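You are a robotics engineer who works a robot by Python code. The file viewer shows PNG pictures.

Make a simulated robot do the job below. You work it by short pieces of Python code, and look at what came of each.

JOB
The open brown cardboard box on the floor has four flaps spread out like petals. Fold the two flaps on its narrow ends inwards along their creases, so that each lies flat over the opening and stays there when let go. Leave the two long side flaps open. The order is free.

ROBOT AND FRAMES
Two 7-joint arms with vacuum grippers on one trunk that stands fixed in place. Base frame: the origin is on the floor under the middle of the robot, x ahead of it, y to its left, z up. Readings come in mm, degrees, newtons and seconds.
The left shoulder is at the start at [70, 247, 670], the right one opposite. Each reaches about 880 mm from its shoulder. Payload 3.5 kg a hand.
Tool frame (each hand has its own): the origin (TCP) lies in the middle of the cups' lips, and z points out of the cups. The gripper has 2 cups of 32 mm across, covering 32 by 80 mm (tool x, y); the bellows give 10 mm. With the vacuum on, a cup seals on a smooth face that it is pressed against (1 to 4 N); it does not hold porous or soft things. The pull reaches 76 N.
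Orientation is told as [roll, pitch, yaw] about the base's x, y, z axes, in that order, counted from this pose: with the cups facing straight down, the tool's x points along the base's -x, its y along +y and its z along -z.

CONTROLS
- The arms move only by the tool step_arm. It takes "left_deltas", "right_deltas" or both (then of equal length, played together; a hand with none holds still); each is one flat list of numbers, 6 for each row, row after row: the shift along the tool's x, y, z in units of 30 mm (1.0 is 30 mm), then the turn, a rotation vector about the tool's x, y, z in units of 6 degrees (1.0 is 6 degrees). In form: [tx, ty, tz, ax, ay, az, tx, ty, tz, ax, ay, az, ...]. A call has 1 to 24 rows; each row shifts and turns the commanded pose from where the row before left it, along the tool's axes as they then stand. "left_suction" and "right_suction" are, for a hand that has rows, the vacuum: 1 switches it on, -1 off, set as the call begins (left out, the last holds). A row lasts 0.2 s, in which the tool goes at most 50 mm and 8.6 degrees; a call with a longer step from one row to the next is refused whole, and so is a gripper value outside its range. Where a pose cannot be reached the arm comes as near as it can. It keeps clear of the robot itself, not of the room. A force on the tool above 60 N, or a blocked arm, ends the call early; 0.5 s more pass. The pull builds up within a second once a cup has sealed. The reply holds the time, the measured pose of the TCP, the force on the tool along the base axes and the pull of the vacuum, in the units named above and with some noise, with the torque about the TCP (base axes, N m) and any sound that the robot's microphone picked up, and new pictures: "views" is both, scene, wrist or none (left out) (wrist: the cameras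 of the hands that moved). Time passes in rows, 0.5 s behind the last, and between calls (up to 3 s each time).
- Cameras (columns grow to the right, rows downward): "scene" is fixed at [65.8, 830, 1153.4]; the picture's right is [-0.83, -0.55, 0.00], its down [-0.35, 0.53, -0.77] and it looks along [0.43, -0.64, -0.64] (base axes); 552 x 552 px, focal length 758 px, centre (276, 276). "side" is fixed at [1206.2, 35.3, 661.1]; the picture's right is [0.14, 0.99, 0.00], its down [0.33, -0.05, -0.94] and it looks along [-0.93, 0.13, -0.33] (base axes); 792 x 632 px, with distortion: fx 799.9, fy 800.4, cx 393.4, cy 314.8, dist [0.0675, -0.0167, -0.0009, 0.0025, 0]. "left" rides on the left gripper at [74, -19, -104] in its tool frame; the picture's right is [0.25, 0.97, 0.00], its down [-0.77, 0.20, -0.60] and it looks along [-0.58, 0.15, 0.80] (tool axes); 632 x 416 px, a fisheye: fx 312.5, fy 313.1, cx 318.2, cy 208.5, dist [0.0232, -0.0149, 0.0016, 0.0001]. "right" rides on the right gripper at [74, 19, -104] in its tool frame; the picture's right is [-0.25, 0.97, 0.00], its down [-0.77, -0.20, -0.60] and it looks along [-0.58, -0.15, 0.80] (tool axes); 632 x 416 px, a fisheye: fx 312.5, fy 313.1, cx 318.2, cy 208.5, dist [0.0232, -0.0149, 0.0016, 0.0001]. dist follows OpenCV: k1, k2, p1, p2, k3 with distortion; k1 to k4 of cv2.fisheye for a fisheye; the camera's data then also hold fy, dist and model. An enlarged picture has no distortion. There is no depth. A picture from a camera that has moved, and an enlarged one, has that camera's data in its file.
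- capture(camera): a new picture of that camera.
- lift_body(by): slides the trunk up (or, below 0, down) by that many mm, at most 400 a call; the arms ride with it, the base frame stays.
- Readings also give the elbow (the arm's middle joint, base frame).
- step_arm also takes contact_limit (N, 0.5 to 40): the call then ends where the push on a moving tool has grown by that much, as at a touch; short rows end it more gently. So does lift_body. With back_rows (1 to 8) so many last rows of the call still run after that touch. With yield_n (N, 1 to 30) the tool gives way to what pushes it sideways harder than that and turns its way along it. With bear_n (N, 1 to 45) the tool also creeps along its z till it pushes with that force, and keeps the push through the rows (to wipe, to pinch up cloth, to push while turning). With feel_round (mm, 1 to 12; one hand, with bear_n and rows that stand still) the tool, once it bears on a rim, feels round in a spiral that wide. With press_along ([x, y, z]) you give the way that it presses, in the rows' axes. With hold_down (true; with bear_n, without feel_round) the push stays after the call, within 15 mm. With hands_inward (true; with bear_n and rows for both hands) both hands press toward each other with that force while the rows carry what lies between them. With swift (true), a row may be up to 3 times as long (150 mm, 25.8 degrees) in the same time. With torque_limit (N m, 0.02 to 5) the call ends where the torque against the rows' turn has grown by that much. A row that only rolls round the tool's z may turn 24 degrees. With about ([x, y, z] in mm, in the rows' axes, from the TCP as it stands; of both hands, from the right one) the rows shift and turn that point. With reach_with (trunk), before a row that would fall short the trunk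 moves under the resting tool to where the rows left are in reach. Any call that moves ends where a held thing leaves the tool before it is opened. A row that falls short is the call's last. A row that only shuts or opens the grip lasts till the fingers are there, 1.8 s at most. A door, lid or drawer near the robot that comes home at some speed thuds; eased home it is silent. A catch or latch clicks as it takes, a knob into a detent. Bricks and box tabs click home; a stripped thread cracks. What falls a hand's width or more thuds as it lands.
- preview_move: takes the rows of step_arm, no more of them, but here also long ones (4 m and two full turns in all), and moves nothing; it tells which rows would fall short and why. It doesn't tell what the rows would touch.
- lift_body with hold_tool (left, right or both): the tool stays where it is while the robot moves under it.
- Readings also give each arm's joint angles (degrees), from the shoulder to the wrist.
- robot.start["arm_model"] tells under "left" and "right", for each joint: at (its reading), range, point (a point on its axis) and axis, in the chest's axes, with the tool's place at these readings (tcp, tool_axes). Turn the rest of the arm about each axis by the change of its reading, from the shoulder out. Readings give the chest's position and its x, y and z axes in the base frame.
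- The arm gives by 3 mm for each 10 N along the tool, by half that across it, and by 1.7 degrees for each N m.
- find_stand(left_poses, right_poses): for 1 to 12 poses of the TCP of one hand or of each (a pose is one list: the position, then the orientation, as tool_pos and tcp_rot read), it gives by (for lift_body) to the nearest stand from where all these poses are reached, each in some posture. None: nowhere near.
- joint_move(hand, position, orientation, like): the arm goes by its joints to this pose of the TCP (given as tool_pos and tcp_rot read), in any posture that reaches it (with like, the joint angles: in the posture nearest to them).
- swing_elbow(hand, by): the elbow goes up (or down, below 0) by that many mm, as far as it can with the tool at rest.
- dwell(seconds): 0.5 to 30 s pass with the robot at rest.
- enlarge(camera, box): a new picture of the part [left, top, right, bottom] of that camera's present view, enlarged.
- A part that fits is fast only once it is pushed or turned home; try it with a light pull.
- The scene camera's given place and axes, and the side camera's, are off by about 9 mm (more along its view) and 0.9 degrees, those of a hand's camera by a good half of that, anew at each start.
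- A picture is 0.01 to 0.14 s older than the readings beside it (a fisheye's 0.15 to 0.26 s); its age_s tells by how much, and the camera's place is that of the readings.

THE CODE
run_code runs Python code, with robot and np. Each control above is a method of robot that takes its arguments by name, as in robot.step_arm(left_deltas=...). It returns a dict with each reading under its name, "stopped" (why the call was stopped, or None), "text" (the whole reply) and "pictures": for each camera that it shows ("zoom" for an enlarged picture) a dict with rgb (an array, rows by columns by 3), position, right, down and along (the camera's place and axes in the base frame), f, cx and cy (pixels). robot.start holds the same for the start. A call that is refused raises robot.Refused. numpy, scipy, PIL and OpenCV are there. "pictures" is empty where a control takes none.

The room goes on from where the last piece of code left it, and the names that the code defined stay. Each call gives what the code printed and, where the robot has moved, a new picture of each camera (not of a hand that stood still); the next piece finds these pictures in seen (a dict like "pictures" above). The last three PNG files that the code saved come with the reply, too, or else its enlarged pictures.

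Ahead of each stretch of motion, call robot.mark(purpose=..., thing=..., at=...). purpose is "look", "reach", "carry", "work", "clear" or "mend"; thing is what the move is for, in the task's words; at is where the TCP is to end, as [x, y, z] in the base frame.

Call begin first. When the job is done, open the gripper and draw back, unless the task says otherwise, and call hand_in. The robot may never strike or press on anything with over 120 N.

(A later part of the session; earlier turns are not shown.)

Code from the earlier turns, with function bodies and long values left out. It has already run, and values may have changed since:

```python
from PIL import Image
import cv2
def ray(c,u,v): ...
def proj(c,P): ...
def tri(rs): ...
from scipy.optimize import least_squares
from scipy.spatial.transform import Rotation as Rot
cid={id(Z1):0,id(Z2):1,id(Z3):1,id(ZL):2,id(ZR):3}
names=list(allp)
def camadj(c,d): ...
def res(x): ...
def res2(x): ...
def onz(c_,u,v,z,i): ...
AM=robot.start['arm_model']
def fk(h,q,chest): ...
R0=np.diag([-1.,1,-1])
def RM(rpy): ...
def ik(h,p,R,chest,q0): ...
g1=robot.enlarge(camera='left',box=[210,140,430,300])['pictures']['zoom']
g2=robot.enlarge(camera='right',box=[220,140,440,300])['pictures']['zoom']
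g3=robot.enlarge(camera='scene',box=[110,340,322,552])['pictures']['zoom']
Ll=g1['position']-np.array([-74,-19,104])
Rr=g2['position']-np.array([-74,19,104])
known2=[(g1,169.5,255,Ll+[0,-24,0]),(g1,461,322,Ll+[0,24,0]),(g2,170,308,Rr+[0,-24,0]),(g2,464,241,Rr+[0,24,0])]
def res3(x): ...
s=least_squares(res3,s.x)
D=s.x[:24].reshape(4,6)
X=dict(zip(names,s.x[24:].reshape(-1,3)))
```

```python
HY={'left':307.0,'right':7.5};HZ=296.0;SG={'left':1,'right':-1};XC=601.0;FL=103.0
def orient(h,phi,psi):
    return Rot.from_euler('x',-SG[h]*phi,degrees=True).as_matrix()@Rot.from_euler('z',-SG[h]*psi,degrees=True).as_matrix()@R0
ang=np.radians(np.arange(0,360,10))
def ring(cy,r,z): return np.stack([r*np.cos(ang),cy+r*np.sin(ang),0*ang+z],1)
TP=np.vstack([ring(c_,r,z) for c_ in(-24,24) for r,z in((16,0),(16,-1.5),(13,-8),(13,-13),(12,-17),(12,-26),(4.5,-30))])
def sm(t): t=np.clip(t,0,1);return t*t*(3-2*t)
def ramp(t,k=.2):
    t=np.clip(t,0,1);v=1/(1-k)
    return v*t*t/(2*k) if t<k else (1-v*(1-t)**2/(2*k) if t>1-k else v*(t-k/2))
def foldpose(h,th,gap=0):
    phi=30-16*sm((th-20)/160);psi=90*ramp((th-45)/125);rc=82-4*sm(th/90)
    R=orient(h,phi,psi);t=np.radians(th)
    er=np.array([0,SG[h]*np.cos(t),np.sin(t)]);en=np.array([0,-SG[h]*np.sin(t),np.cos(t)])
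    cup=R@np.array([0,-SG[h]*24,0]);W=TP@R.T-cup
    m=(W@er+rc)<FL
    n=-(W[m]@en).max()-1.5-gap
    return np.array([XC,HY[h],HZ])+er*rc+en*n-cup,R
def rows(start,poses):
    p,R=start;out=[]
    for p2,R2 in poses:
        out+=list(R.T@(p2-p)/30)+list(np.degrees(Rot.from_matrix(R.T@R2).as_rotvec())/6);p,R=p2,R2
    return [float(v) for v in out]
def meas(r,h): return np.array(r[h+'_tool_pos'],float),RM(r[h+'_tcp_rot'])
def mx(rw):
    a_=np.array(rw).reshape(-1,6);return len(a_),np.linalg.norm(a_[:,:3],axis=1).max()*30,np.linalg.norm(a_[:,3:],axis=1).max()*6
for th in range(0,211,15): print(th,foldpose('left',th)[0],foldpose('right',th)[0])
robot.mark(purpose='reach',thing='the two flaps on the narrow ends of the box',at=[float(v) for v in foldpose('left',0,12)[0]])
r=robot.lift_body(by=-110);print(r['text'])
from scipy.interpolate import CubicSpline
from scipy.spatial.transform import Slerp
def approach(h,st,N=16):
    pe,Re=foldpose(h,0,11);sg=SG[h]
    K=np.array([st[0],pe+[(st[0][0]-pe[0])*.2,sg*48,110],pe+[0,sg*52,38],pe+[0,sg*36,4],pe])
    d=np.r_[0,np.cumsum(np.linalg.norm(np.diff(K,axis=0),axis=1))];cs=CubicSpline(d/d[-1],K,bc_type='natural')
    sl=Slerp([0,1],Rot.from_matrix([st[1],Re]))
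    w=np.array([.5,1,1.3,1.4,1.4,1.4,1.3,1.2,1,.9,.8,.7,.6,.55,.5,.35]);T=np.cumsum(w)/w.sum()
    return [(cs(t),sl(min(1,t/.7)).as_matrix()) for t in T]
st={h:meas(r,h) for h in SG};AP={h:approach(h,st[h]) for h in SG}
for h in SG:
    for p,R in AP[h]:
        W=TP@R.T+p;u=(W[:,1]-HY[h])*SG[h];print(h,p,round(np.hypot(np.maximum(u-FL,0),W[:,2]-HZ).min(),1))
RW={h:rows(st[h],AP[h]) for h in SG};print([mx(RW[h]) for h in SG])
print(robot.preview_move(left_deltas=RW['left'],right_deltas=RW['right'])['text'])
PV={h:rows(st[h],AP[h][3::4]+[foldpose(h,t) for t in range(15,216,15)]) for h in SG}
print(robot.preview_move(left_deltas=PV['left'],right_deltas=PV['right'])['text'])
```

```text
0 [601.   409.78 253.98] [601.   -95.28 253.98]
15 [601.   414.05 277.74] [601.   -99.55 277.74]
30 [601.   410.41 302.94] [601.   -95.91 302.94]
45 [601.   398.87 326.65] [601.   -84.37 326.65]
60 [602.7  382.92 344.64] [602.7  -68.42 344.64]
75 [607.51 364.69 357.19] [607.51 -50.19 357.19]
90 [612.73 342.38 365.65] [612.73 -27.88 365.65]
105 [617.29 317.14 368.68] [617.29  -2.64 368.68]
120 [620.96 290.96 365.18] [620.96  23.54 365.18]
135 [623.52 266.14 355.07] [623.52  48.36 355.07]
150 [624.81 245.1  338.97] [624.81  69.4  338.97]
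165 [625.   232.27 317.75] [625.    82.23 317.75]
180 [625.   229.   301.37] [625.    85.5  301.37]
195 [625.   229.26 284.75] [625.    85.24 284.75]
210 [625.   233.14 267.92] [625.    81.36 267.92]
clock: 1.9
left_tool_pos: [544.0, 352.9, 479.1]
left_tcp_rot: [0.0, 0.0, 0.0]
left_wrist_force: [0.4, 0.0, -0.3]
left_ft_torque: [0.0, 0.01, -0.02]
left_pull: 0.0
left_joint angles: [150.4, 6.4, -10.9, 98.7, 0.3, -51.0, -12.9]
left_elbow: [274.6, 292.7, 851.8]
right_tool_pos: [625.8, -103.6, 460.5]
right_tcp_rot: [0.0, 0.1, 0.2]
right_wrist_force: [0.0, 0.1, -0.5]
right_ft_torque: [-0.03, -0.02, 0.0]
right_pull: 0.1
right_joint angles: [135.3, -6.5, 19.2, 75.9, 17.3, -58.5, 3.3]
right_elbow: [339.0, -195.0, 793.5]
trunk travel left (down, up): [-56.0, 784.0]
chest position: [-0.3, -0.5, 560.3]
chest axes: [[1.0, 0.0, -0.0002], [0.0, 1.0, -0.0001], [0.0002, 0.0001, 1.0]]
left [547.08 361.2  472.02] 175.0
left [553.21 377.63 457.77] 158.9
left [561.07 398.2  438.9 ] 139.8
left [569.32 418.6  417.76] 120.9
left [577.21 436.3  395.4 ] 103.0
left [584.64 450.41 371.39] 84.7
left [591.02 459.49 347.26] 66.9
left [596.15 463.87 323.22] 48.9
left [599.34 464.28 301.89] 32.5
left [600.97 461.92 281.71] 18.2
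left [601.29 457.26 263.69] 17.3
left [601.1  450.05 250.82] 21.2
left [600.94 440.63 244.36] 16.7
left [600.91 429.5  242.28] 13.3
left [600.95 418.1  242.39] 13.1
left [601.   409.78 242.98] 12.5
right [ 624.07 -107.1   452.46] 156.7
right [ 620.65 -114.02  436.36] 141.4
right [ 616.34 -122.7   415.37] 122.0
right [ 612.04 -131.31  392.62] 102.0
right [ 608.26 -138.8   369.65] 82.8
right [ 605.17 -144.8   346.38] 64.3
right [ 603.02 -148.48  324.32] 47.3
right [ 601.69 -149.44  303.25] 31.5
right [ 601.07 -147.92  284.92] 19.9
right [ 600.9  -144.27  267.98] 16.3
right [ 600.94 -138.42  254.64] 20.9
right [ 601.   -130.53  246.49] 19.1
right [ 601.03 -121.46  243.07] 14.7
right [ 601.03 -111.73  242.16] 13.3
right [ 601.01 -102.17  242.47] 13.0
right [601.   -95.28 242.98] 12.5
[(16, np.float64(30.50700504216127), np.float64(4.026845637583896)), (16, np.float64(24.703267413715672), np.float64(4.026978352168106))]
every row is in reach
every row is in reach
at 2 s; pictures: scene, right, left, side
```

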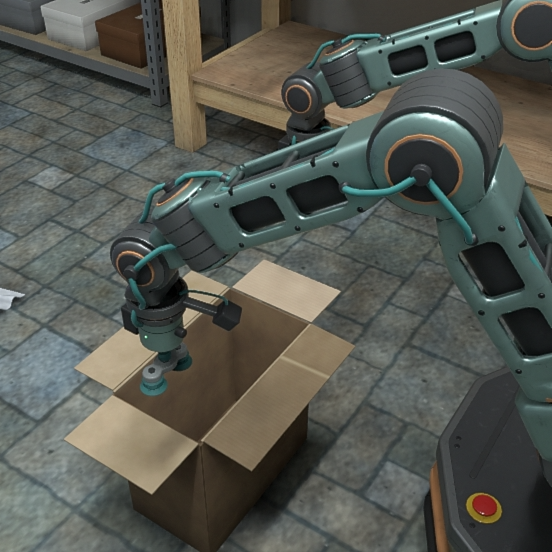

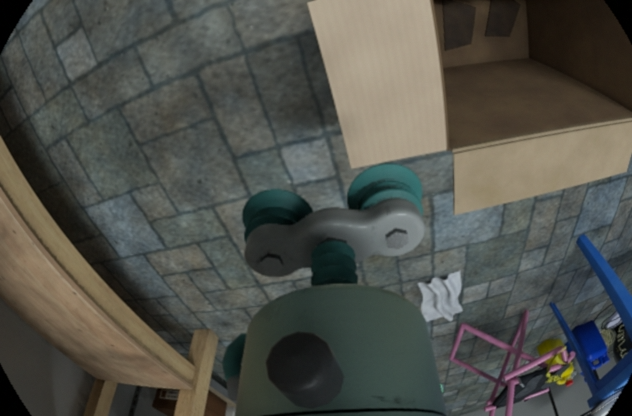

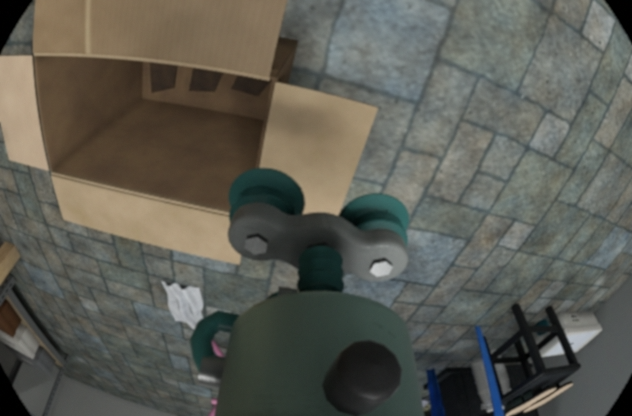

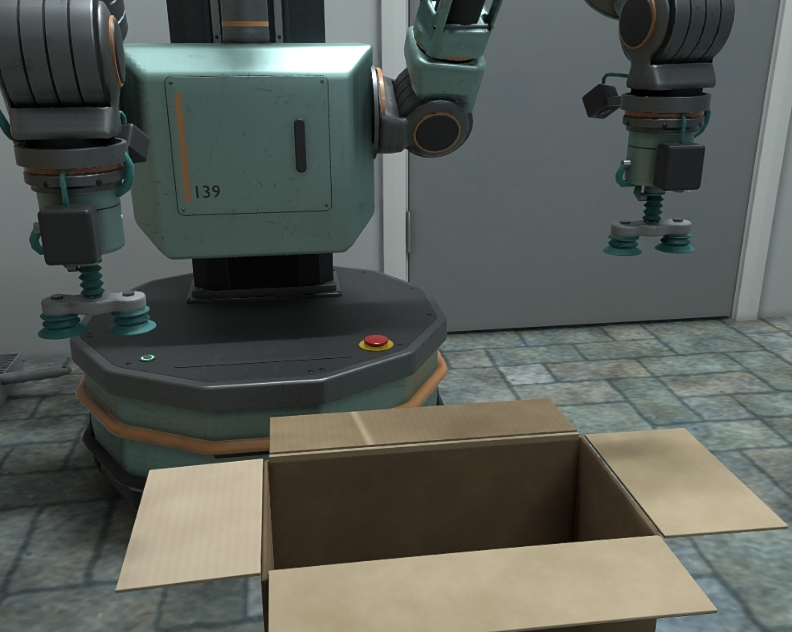

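```python
def overlay(c_,i,P,name):
    im=np.ascontiguousarray(c_['rgb']).copy()
    for u,v in proj(camadj(c_,D[i]),P):
        if abs(u)<3000 and abs(v)<3000: cv2.circle(im,(int(round(u)),int(round(v))),2,(255,0,0),-1)
    Image.fromarray(im).save(name)
LIP=np.vstack([ring(-24,16,0),ring(24,16,0)])[::3]
P=np.vstack([np.array(list(X.values()))]+[LIP@st[h][1].T+st[h][0] for h in SG])
overlay(robot.enlarge(camera='side',box=[20,270,400,600])['pictures']['zoom'],1,P,'o1.png')
overlay(robot.enlarge(camera='side',box=[450,210,792,550])['pictures']['zoom'],1,P,'o2.png')
overlay(seen['left'],2,P,'oa.png');overlay(seen['right'],3,P,'ob.png')
import os
im=np.vstack([np.array(Image.open(n)) for n in('oa.png','ob.png')]);os.remove('oa.png');os.remove('ob.png');Image.fromarray(im).save('o3.png')
```

```text
at 2 s; pictures: o1.png, o2.png, o3.png
```

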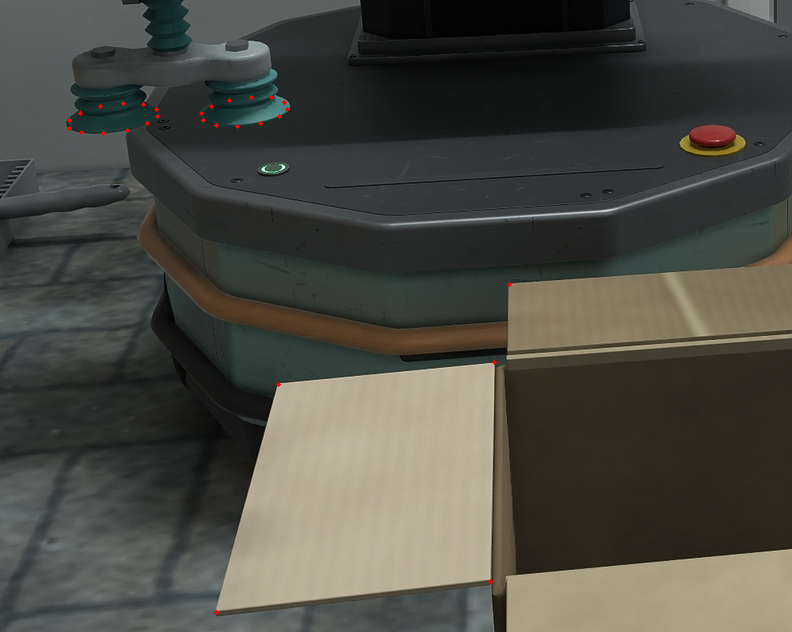

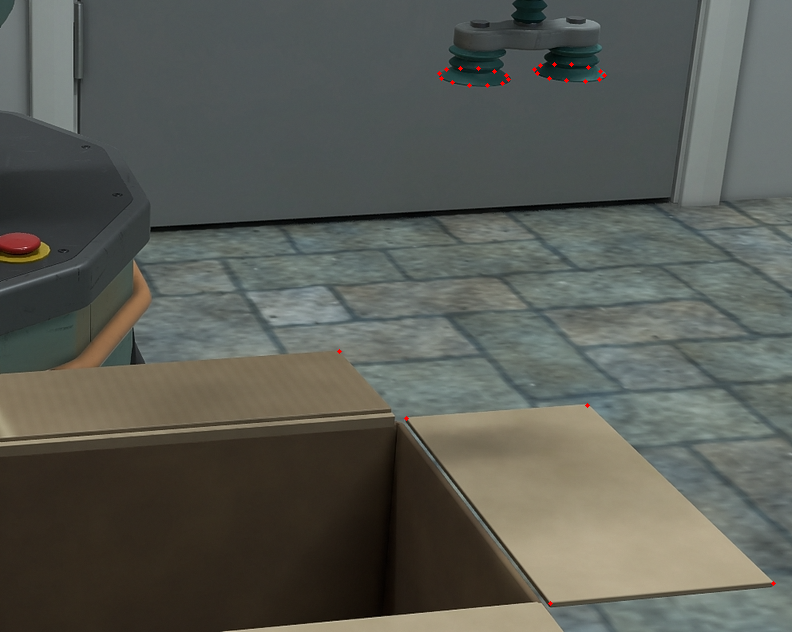

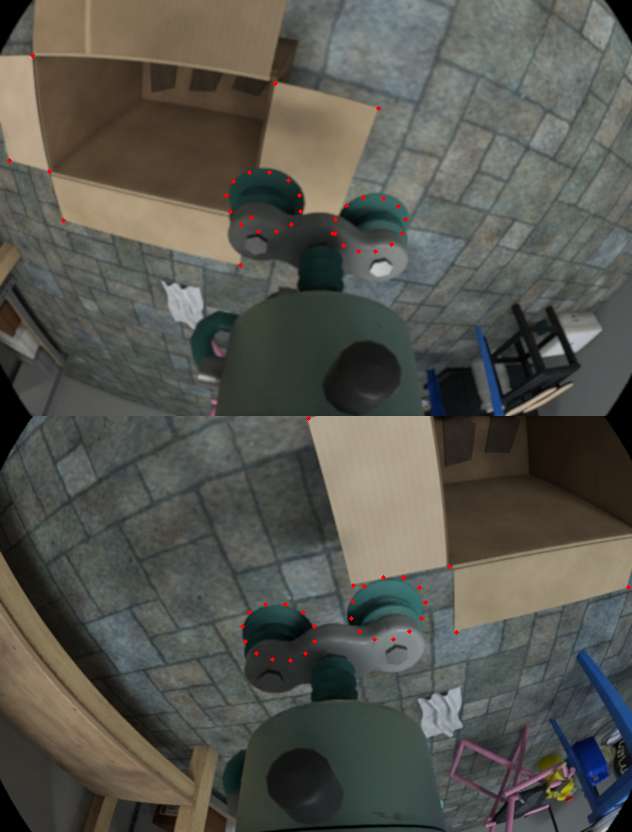

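```python
cmd={}
def show(r):
    print('stopped',r['stopped'])
    for l in r['text'].split('\n'):
        if not any(k in l for k in('chest axes','trunk travel')):print(l)
def go(poses,still=0,**kw):
    a_={h+'_deltas':rows(cmd[h],poses[h])+[0.]*6*still for h in poses}
    print([mx(v) for v in a_.values()])
    r=robot.step_arm(**a_,**kw)
    for h in poses:
        cmd[h]=poses[h][-1] if not r['stopped'] else meas(r,h)
        print(h,'aim',poses[h][-1][0],'err',meas(r,h)[0]-poses[h][-1][0])
    show(r);return r
cmd.update(st)
robot.mark(purpose='reach',thing='the two flaps on the narrow ends of the box',at=[float(v) for v in AP['left'][-1][0]])
r=go(AP)
```

```text
[(16, np.float64(30.50700504216127), np.float64(4.026845637583896)), (16, np.float64(24.703267413715672), np.float64(4.026978352168106))]
left aim [601.   409.78 242.98] err [-1.5   1.82 -1.38]
right aim [601.   -95.28 242.98] err [-0.5  -1.02 -0.18]
stopped None
clock: 5.5
left_tool_pos: [599.5, 411.6, 241.6]
left_tcp_rot: [-29.7, -0.1, -0.1]
left_wrist_force: [0.0, 0.0, -0.3]
left_ft_torque: [-0.02, -0.01, -0.01]
left_pull: 0.0
left_joint angles: [109.4, 35.6, 5.4, 67.0, -15.4, -54.0, -19.0]
left_elbow: [355.4, 452.4, 626.2]
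right_tool_pos: [600.5, -96.3, 242.8]
right_tcp_rot: [30.0, 0.2, -0.2]
right_wrist_force: [-0.8, -0.1, -0.2]
right_ft_torque: [0.01, 0.01, 0.02]
right_pull: 0.2
right_joint angles: [109.8, 13.3, 25.7, 84.2, -1.6, -29.4, -1.7]
right_elbow: [410.4, -314.4, 652.1]
left joints allow a turn about the tool's z of: [200.0, -260.0]
right joints allow a turn about the tool's z of: [210.0, -210.0]
chest position: [-0.2, -0.5, 560.2]
at 5 s; pictures: scene, right, left, side
```

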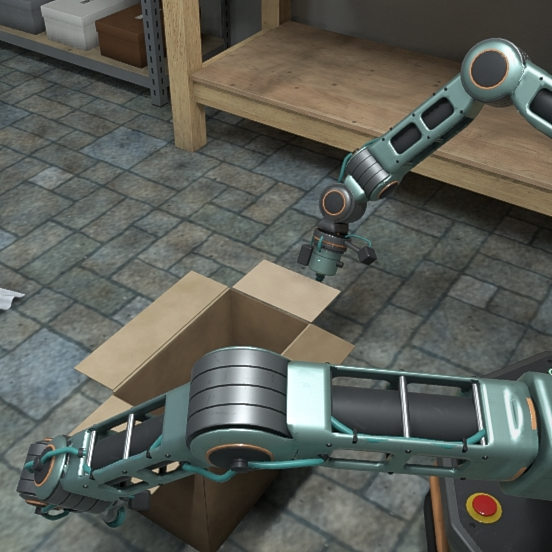

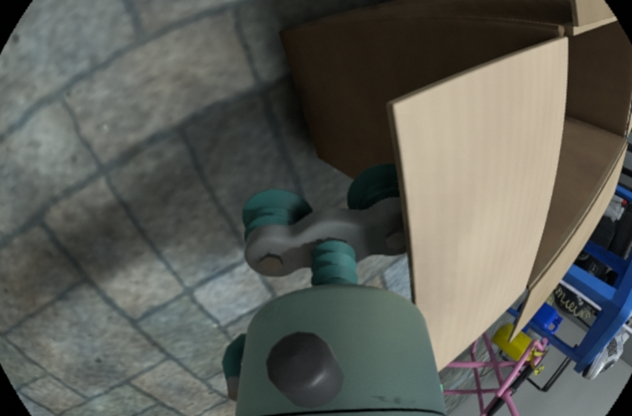

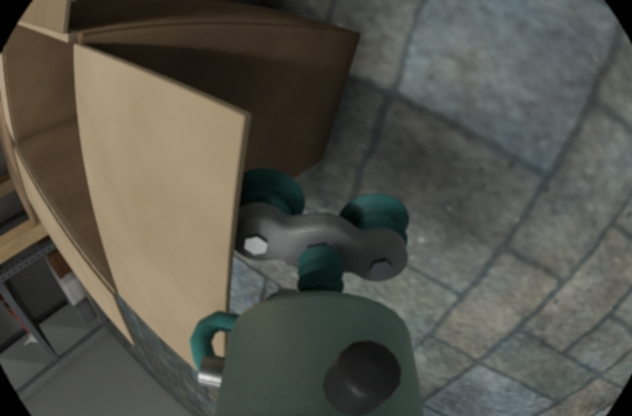

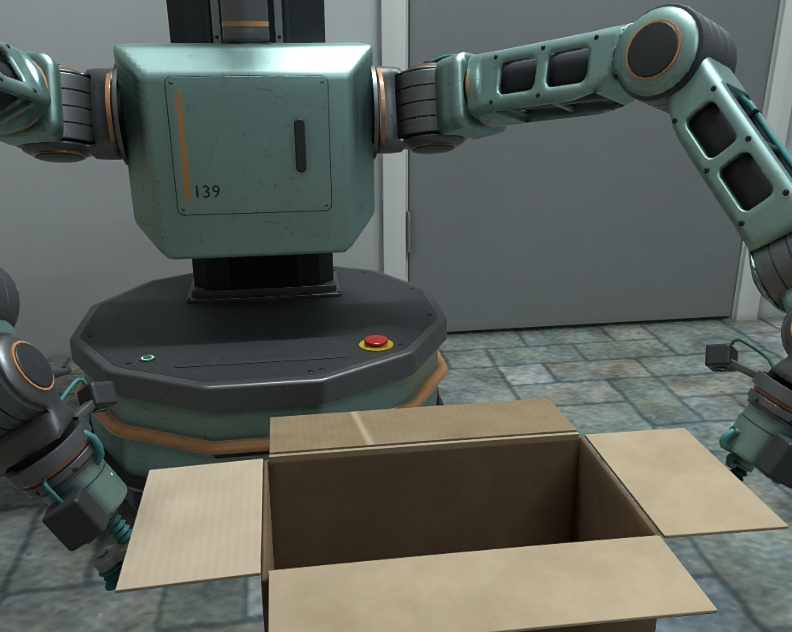

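```python
ths=[0,6,14,23,32,41,50,59,68,77,86,94,100]
robot.mark(purpose='work',thing='the two flaps on the narrow ends of the box',at=[float(v) for v in foldpose('left',100)[0]])
r=go({h:[foldpose(h,t) for t in ths] for h in SG},still=3)
def flap(h,th,off=0):
    t=np.radians(th);er=np.array([0,SG[h]*np.cos(t),np.sin(t)]);en=np.array([0,-SG[h]*np.sin(t),np.cos(t)])
    return np.array([np.array([x,HY[h]+(x-625)*.005,HZ])+er*q+en*off for x in(543,706.5) for q in(3,FL)])
overlay(robot.enlarge(camera='side',box=[140,300,420,600])['pictures']['zoom'],1,flap('right',100),'o1.png')
overlay(robot.enlarge(camera='side',box=[490,270,770,570])['pictures']['zoom'],1,flap('left',100),'o2.png')
```

```text
[(16, np.float64(16.023226468237453), np.float64(8.199782851384196)), (16, np.float64(16.023226468237432), np.float64(8.199782851384196))]
left aim [615.86 325.76 368.37] err [-0.86  0.94 -0.97]
right aim [615.86 -11.26 368.37] err [ 0.14  1.06 -1.17]
stopped None
clock: 8.7
left_tool_pos: [615.0, 326.7, 367.4]
left_tcp_rot: [-17.3, -13.5, -36.3]
left_wrist_force: [-0.3, -0.2, 0.8]
left_mean force: [-0.27, -0.42, -0.35]
left_ft_torque: [0.0, -0.02, -0.02]
left_pull: 0.0
left_joint angles: [128.3, 19.4, -5.2, 80.4, -21.1, -50.8, -40.8]
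left_elbow: [353.5, 371.2, 744.8]
right_tool_pos: [616.0, -10.2, 367.2]
right_tcp_rot: [17.5, -13.3, 36.2]
right_wrist_force: [-0.1, -1.0, 0.8]
right_mean force: [-0.05, 0.15, -0.15]
right_ft_torque: [-0.01, -0.02, 0.02]
right_pull: 0.1
right_joint angles: [124.3, -2.4, 23.7, 79.5, -4.0, -41.0, -20.7]
right_elbow: [379.4, -219.7, 738.1]
left joints allow a turn about the tool's z of: [160.0, -270.0]
right joints allow a turn about the tool's z of: [240.0, -160.0]
chest position: [-0.3, -0.5, 560.3]
at 9 s; pictures: scene, right, left, side, o1.png, o2.png
```

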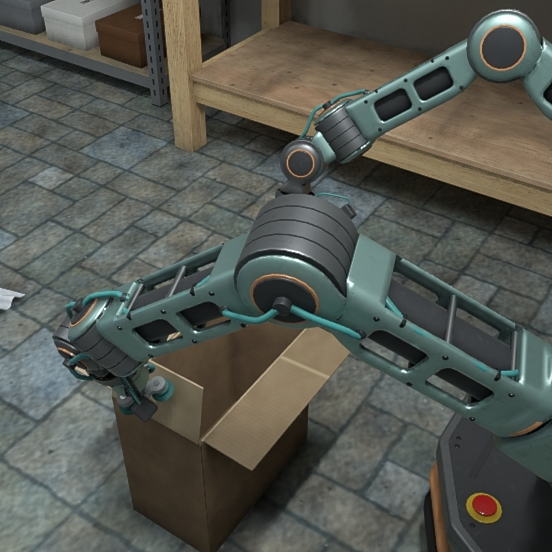

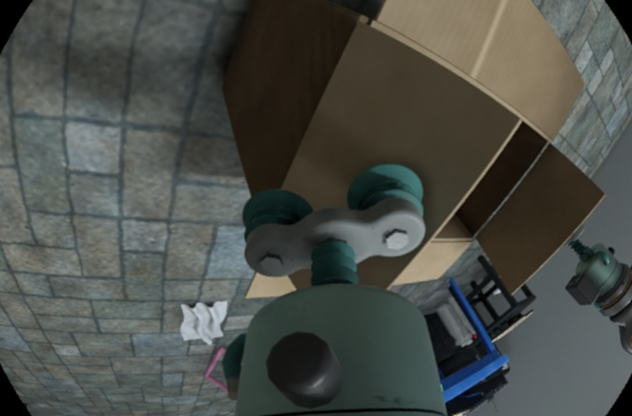

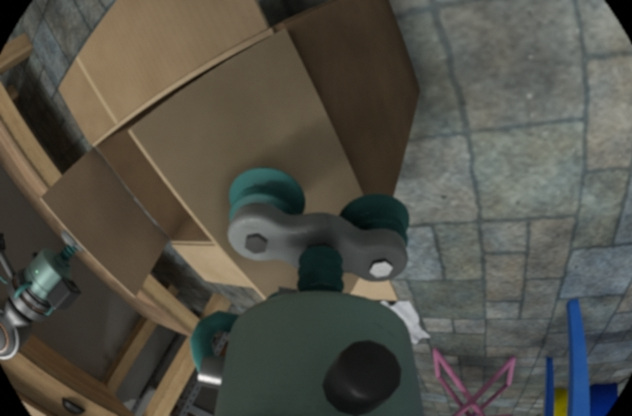

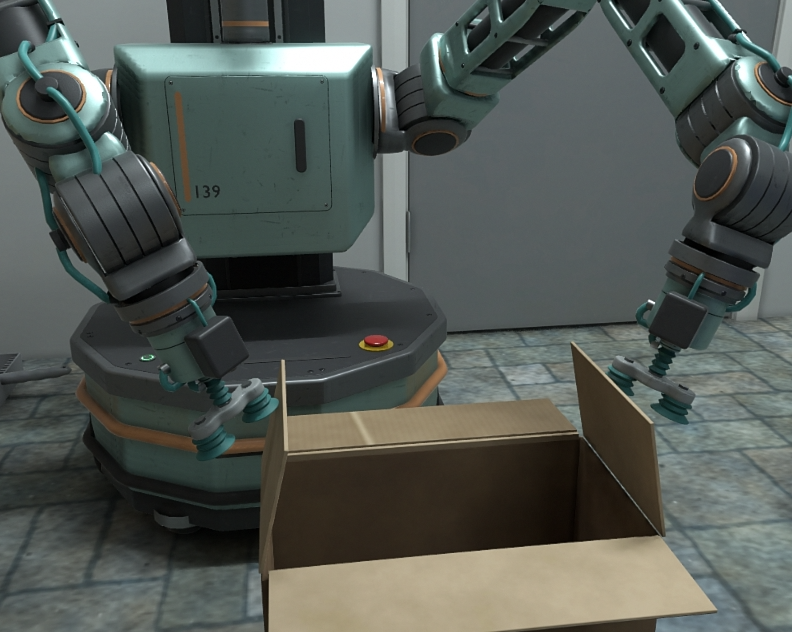

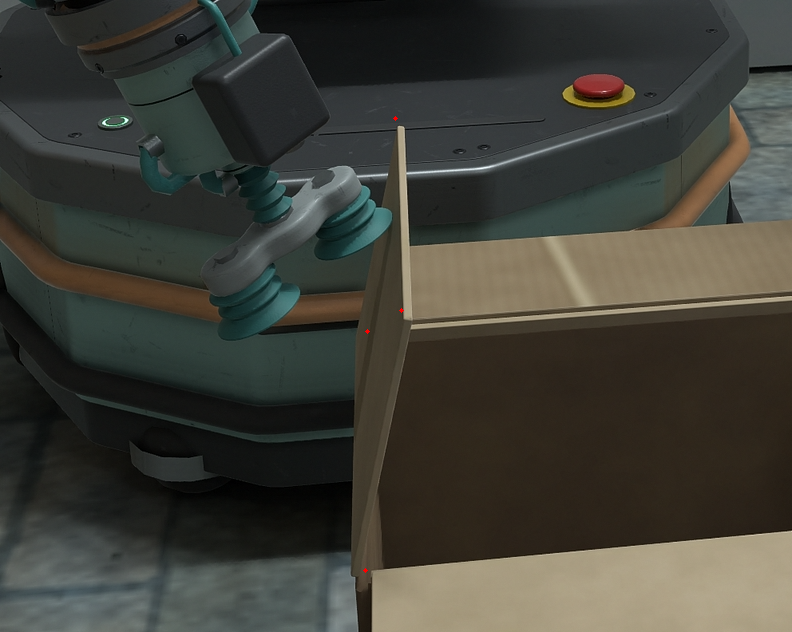

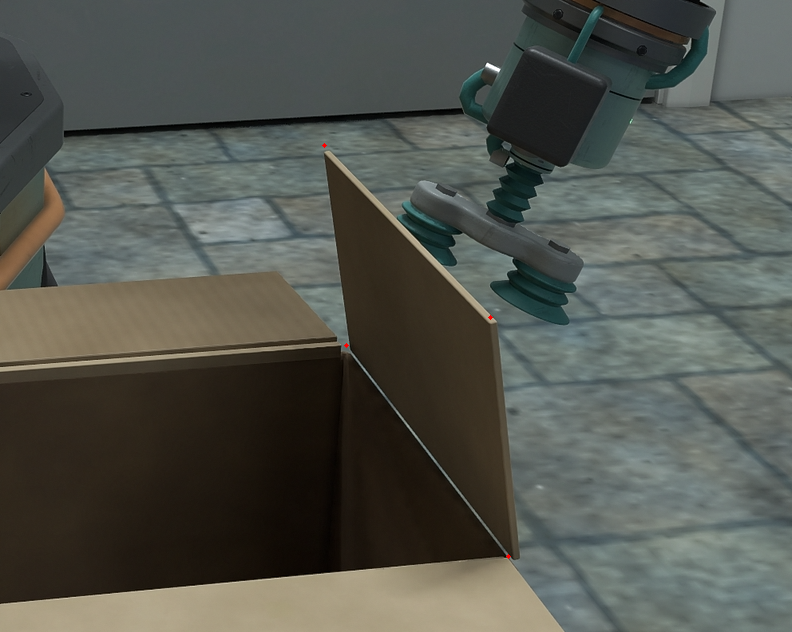

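```python
HY={'left':309.0,'right':5.5};FL=101.0
ths=[106,114,122,130,138,146,154,162,169,174,178,180]
PS={h:[foldpose(h,t) for t in ths] for h in SG}
print(robot.preview_move(**{h+'_deltas':rows(cmd[h],PS[h]) for h in SG})['text'])
robot.mark(purpose='work',thing='the two flaps on the narrow ends of the box',at=[float(v) for v in PS['left'][-1][0]])
r=go(PS,still=4)
def views(thR,thL):
    global VR,VL
    VR=robot.enlarge(camera='side',box=[230,400,450,600])['pictures']['zoom'];overlay(VR,1,flap('right',thR,-1.5),'o1.png')
    VL=robot.enlarge(camera='side',box=[455,375,675,575])['pictures']['zoom'];overlay(VL,1,flap('left',thL,-1.5),'o2.png')
views(180,180)
```

```text
every row is in reach
[(16, np.float64(14.426953008048162), np.float64(7.295968507707842)), (16, np.float64(14.426953008048224), np.float64(7.295968507707842))]
left aim [625.   231.   301.37] err [-0.4   0.8  -1.17]
right aim [625.    83.5  301.37] err [ 2.5  -1.   -0.87]
stopped None
clock: 12.0
left_tool_pos: [624.6, 231.8, 300.2]
left_tcp_rot: [0.1, -14.1, -90.1]
left_wrist_force: [0.9, 0.1, 1.2]
left_mean force: [-0.42, -0.42, 1.19]
left_ft_torque: [0.0, 0.02, 0.0]
left_pull: 0.1
left_joint angles: [120.4, 0.2, -11.4, 80.9, -30.3, -37.4, -76.9]
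left_elbow: [392.5, 252.3, 712.9]
right_tool_pos: [627.5, 82.5, 300.5]
right_tcp_rot: [-0.5, -14.0, 89.9]
right_wrist_force: [0.4, 0.3, 0.9]
right_mean force: [-0.08, 0.03, 0.35]
right_ft_torque: [0.01, 0.02, -0.02]
right_pull: 0.1
right_joint angles: [113.5, -22.2, 11.9, 59.7, -14.3, -44.8, -54.4]
right_elbow: [382.0, -107.8, 660.9]
left joints allow a turn about the tool's z of: [120.0, -310.0]
right joints allow a turn about the tool's z of: [330.0, 0.0]
chest position: [-0.4, -0.6, 560.3]
heard: thud, thud
at 12 s; pictures: scene, right, left, side, o1.png, o2.png
```

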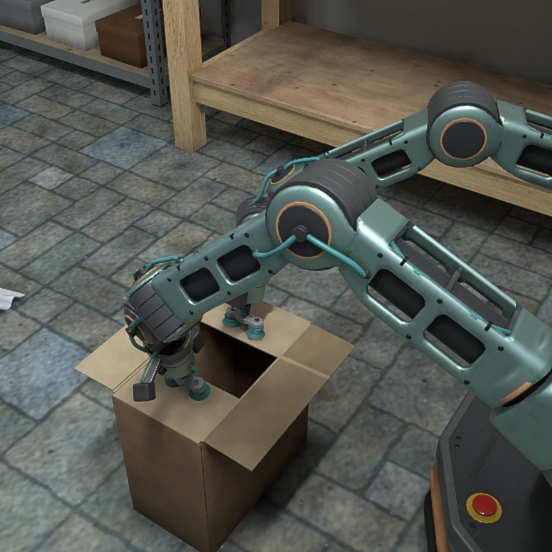

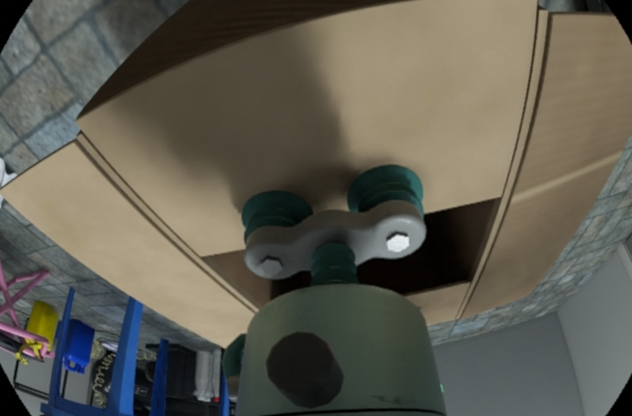

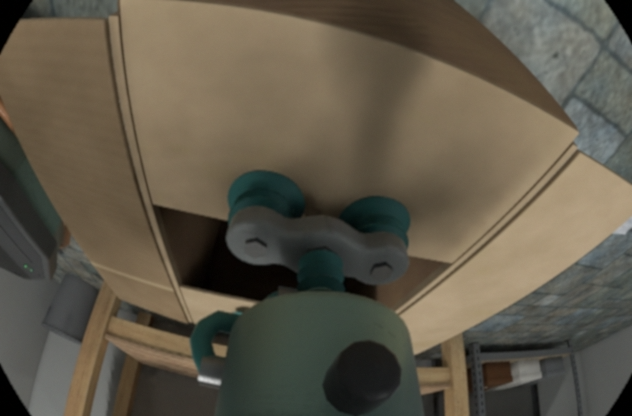

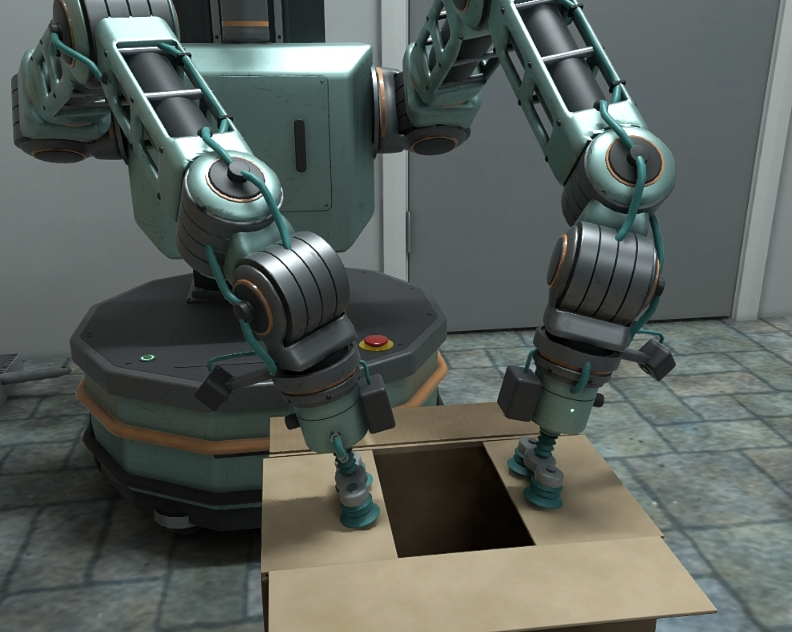

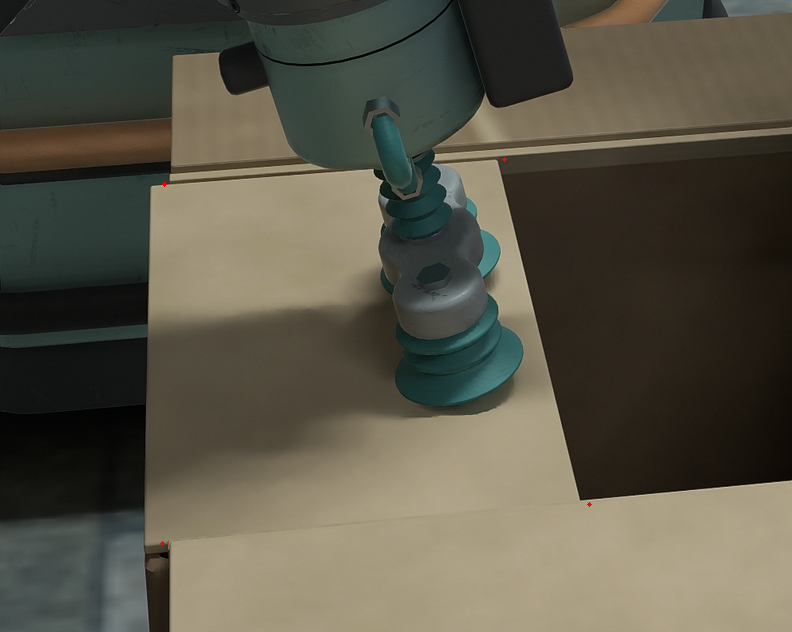

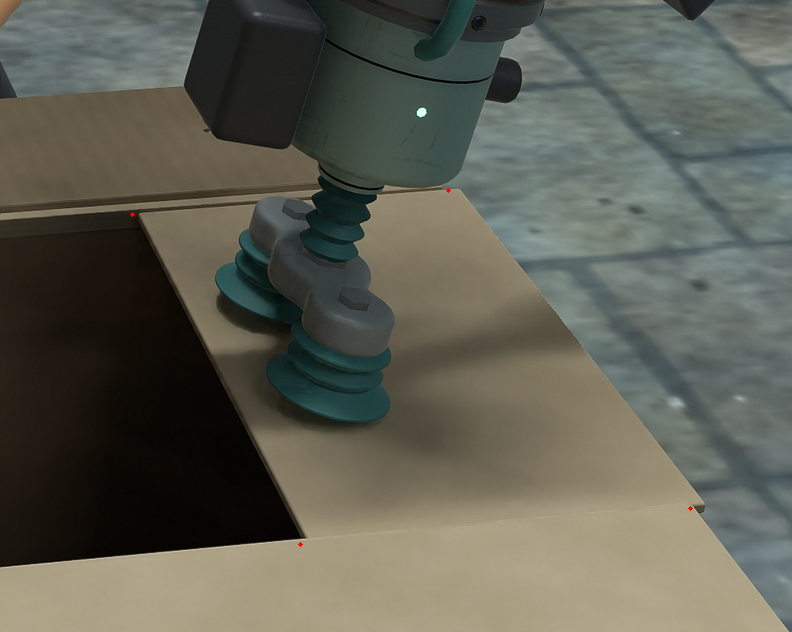

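```python
base={h:cmd[h] for h in SG}
def up(h,d): return (base[h][0]+np.array([0,SG[h]*.2*d,d]),base[h][1])
robot.mark(purpose='clear',thing='the two flaps on the narrow ends of the box',at=[float(v) for v in up('left',30)[0]])
r=go({h:[up(h,d) for d in(4,12,22,30)] for h in SG})
views(180,180)
```

```text
[(4, np.float64(10.19803902718557), np.float64(0.0)), (4, np.float64(10.19803902718557), np.float64(0.0))]
left aim [625.   237.   331.37] err [ 1.2   0.1  -1.27]
right aim [625.    77.5  331.37] err [0.6  0.   1.63]
stopped None
clock: 13.2
left_tool_pos: [626.2, 237.1, 330.1]
left_tcp_rot: [0.1, -14.1, -90.0]
left_wrist_force: [-0.2, -0.4, -0.3]
left_ft_torque: [0.01, -0.02, -0.02]
left_pull: 0.0
left_joint angles: [123.8, 0.7, -11.7, 81.5, -31.1, -40.2, -76.4]
left_elbow: [385.5, 259.2, 733.5]
right_tool_pos: [625.6, 77.5, 333.0]
right_tcp_rot: [-0.5, -14.0, 89.8]
right_wrist_force: [0.1, 0.7, 0.2]
right_ft_torque: [0.03, -0.02, -0.01]
right_pull: 0.1
right_joint angles: [117.9, -21.2, 13.1, 62.4, -15.3, -46.2, -53.6]
right_elbow: [380.1, -108.9, 688.8]
left joints allow a turn about the tool's z of: [120.0, -310.0]
right joints allow a turn about the tool's z of: [300.0, 0.0]
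chest position: [-0.3, -0.5, 560.2]
at 13 s; pictures: scene, right, left, side, o1.png, o2.png
```

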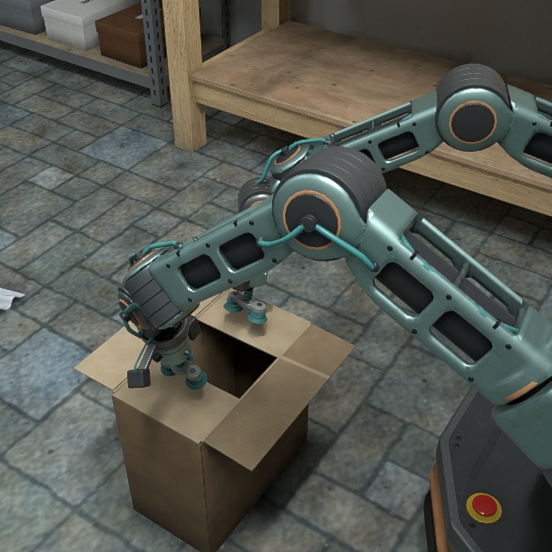

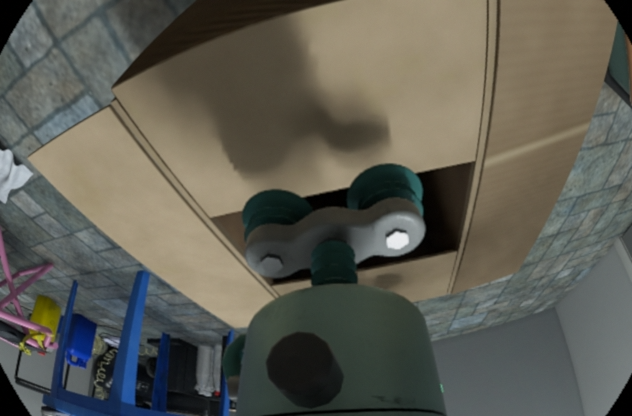

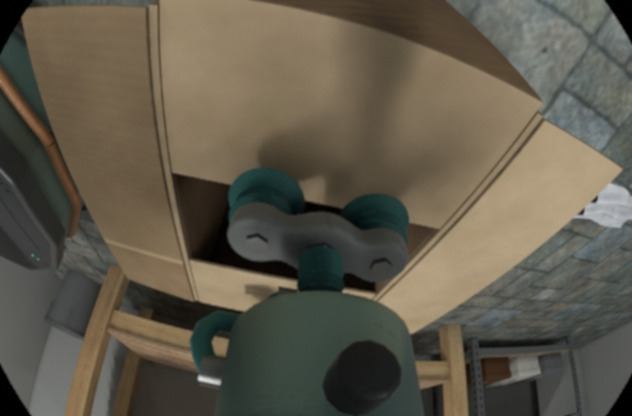

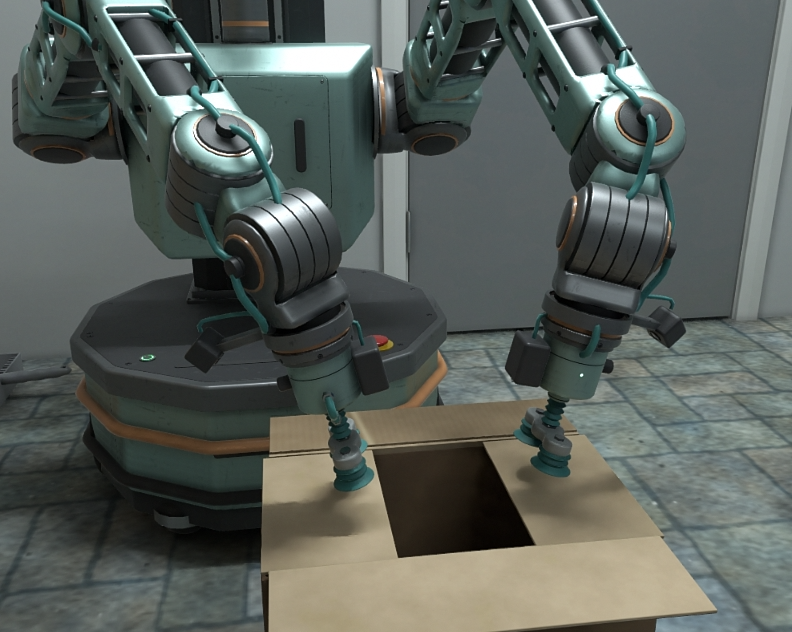

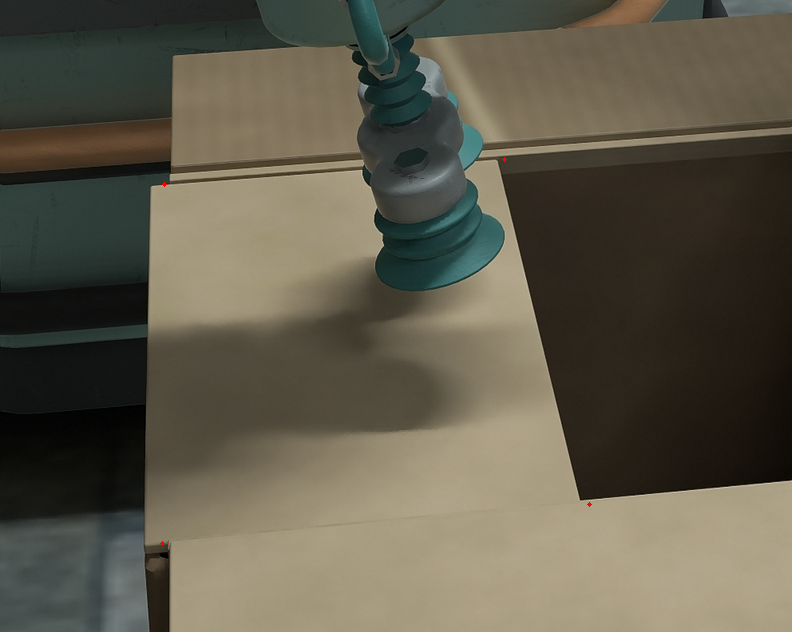

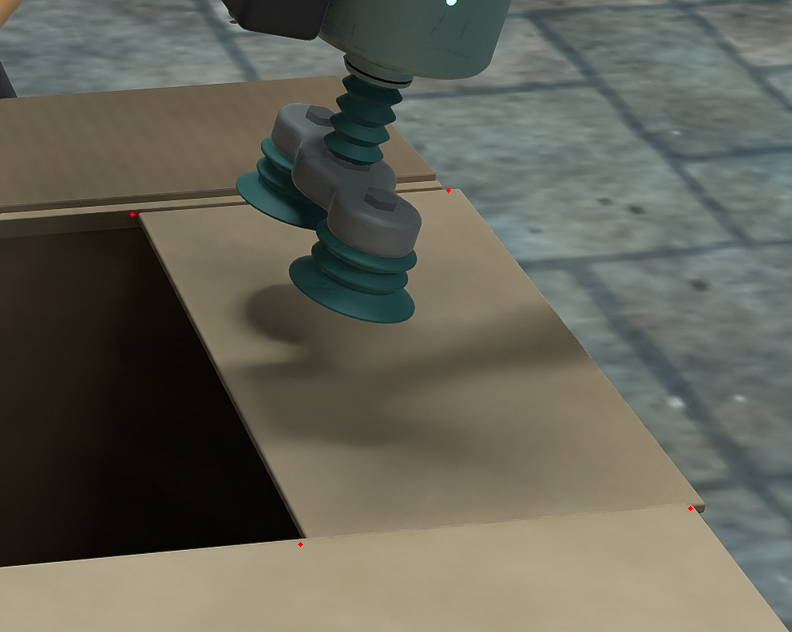

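```python
def up2(h,d): return (base[h][0]+np.array([-.3*(d-30),SG[h]*(6+.5*(d-30)),d]),base[h][1])
PS={h:[up2(h,d) for d in(44,70,100,130,160,186,200)] for h in SG}
pv=robot.preview_move(**{h+'_deltas':rows(cmd[h],PS[h]) for h in SG})['text'];print(pv)
assert 'every row is in reach' in pv
robot.mark(purpose='clear',thing='the two flaps on the narrow ends of the box',at=[float(v) for v in PS['left'][-1][0]])
r=go(PS)
robot.dwell(seconds=1.5)
P=np.vstack([flap('right',180,-1.5),flap('left',180,-1.5)]+[X[k] for k in X if k[0] in 'NF'])
overlay(robot.enlarge(camera='side',box=[240,360,740,632])['pictures']['zoom'],1,P,'o1.png')
overlay(robot.enlarge(camera='scene',box=[50,240,370,552])['pictures']['zoom'],0,P,'o2.png')
```

```text
every row is in reach
[(7, np.float64(34.72751070837067), np.float64(0.0)), (7, np.float64(34.72751070837067), np.float64(0.0))]
left aim [574.   322.   501.37] err [-0.5   1.8  -0.37]
right aim [574.    -7.5  501.37] err [ 0.8  -0.5  -1.17]
stopped None
clock: 15.1
left_tool_pos: [573.5, 323.8, 501.0]
left_tcp_rot: [0.1, -14.1, -90.0]
left_wrist_force: [1.5, 0.2, 0.5]
left_ft_torque: [-0.03, 0.01, -0.01]
left_pull: 0.2
left_joint angles: [145.4, 6.7, -20.3, 87.9, -37.2, -56.8, -79.2]
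left_elbow: [295.2, 302.3, 834.5]
right_tool_pos: [574.8, -8.0, 500.2]
right_tcp_rot: [-0.5, -14.0, 89.9]
right_wrist_force: [1.2, -0.6, 0.4]
right_ft_torque: [0.03, -0.01, 0.0]
right_pull: 0.0
right_joint angles: [144.1, -9.8, 16.0, 83.9, -19.1, -52.6, -55.5]
right_elbow: [302.2, -176.2, 826.3]
left joints allow a turn about the tool's z of: [110.0, -310.0]
right joints allow a turn about the tool's z of: [280.0, -50.0]
chest position: [0.3, -0.5, 561.5]
at 17 s; pictures: scene, right, left, side, o1.png, o2.png
```

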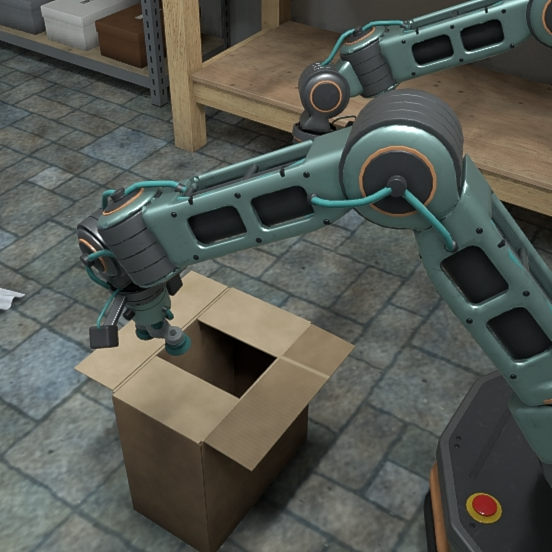

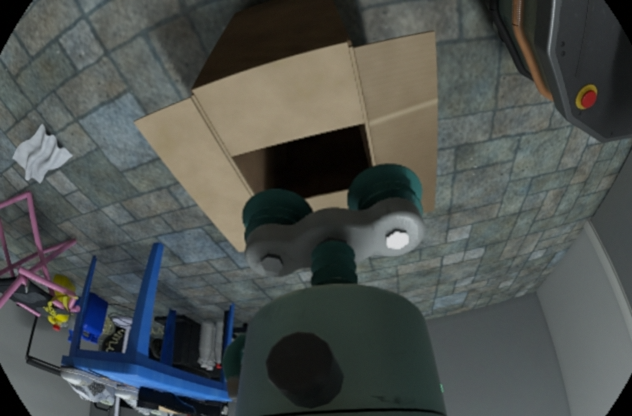

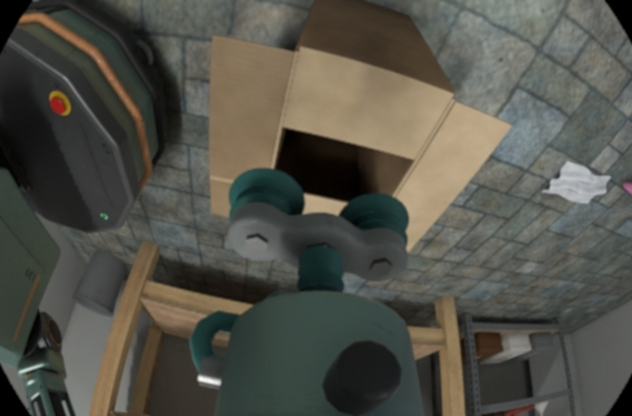

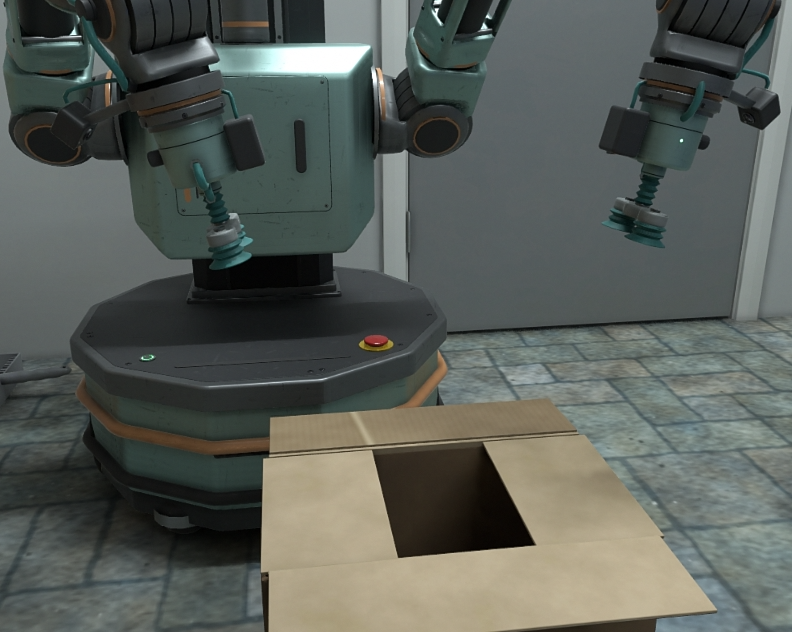

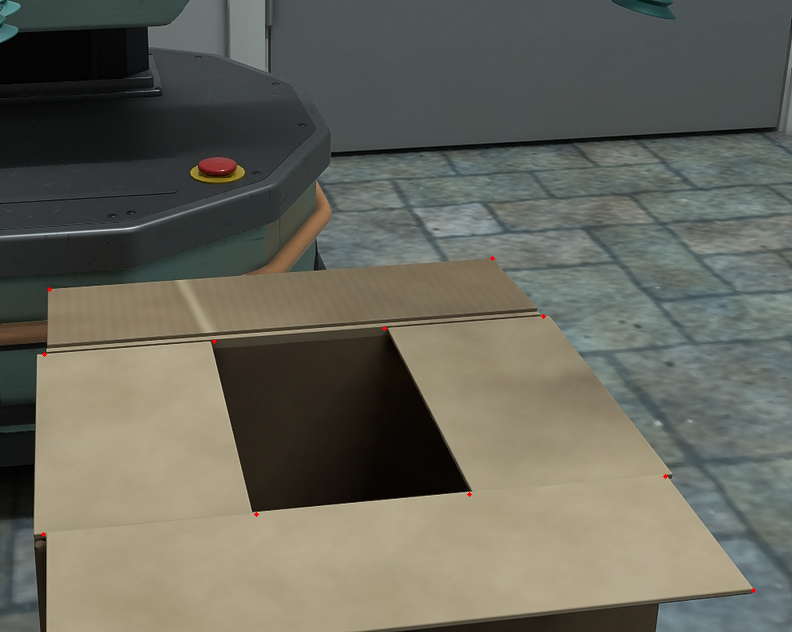

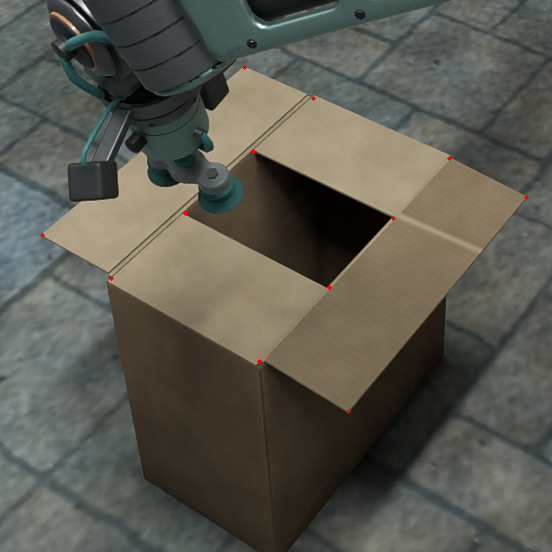

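Request:
hand_in()

```text
Handed in.
```

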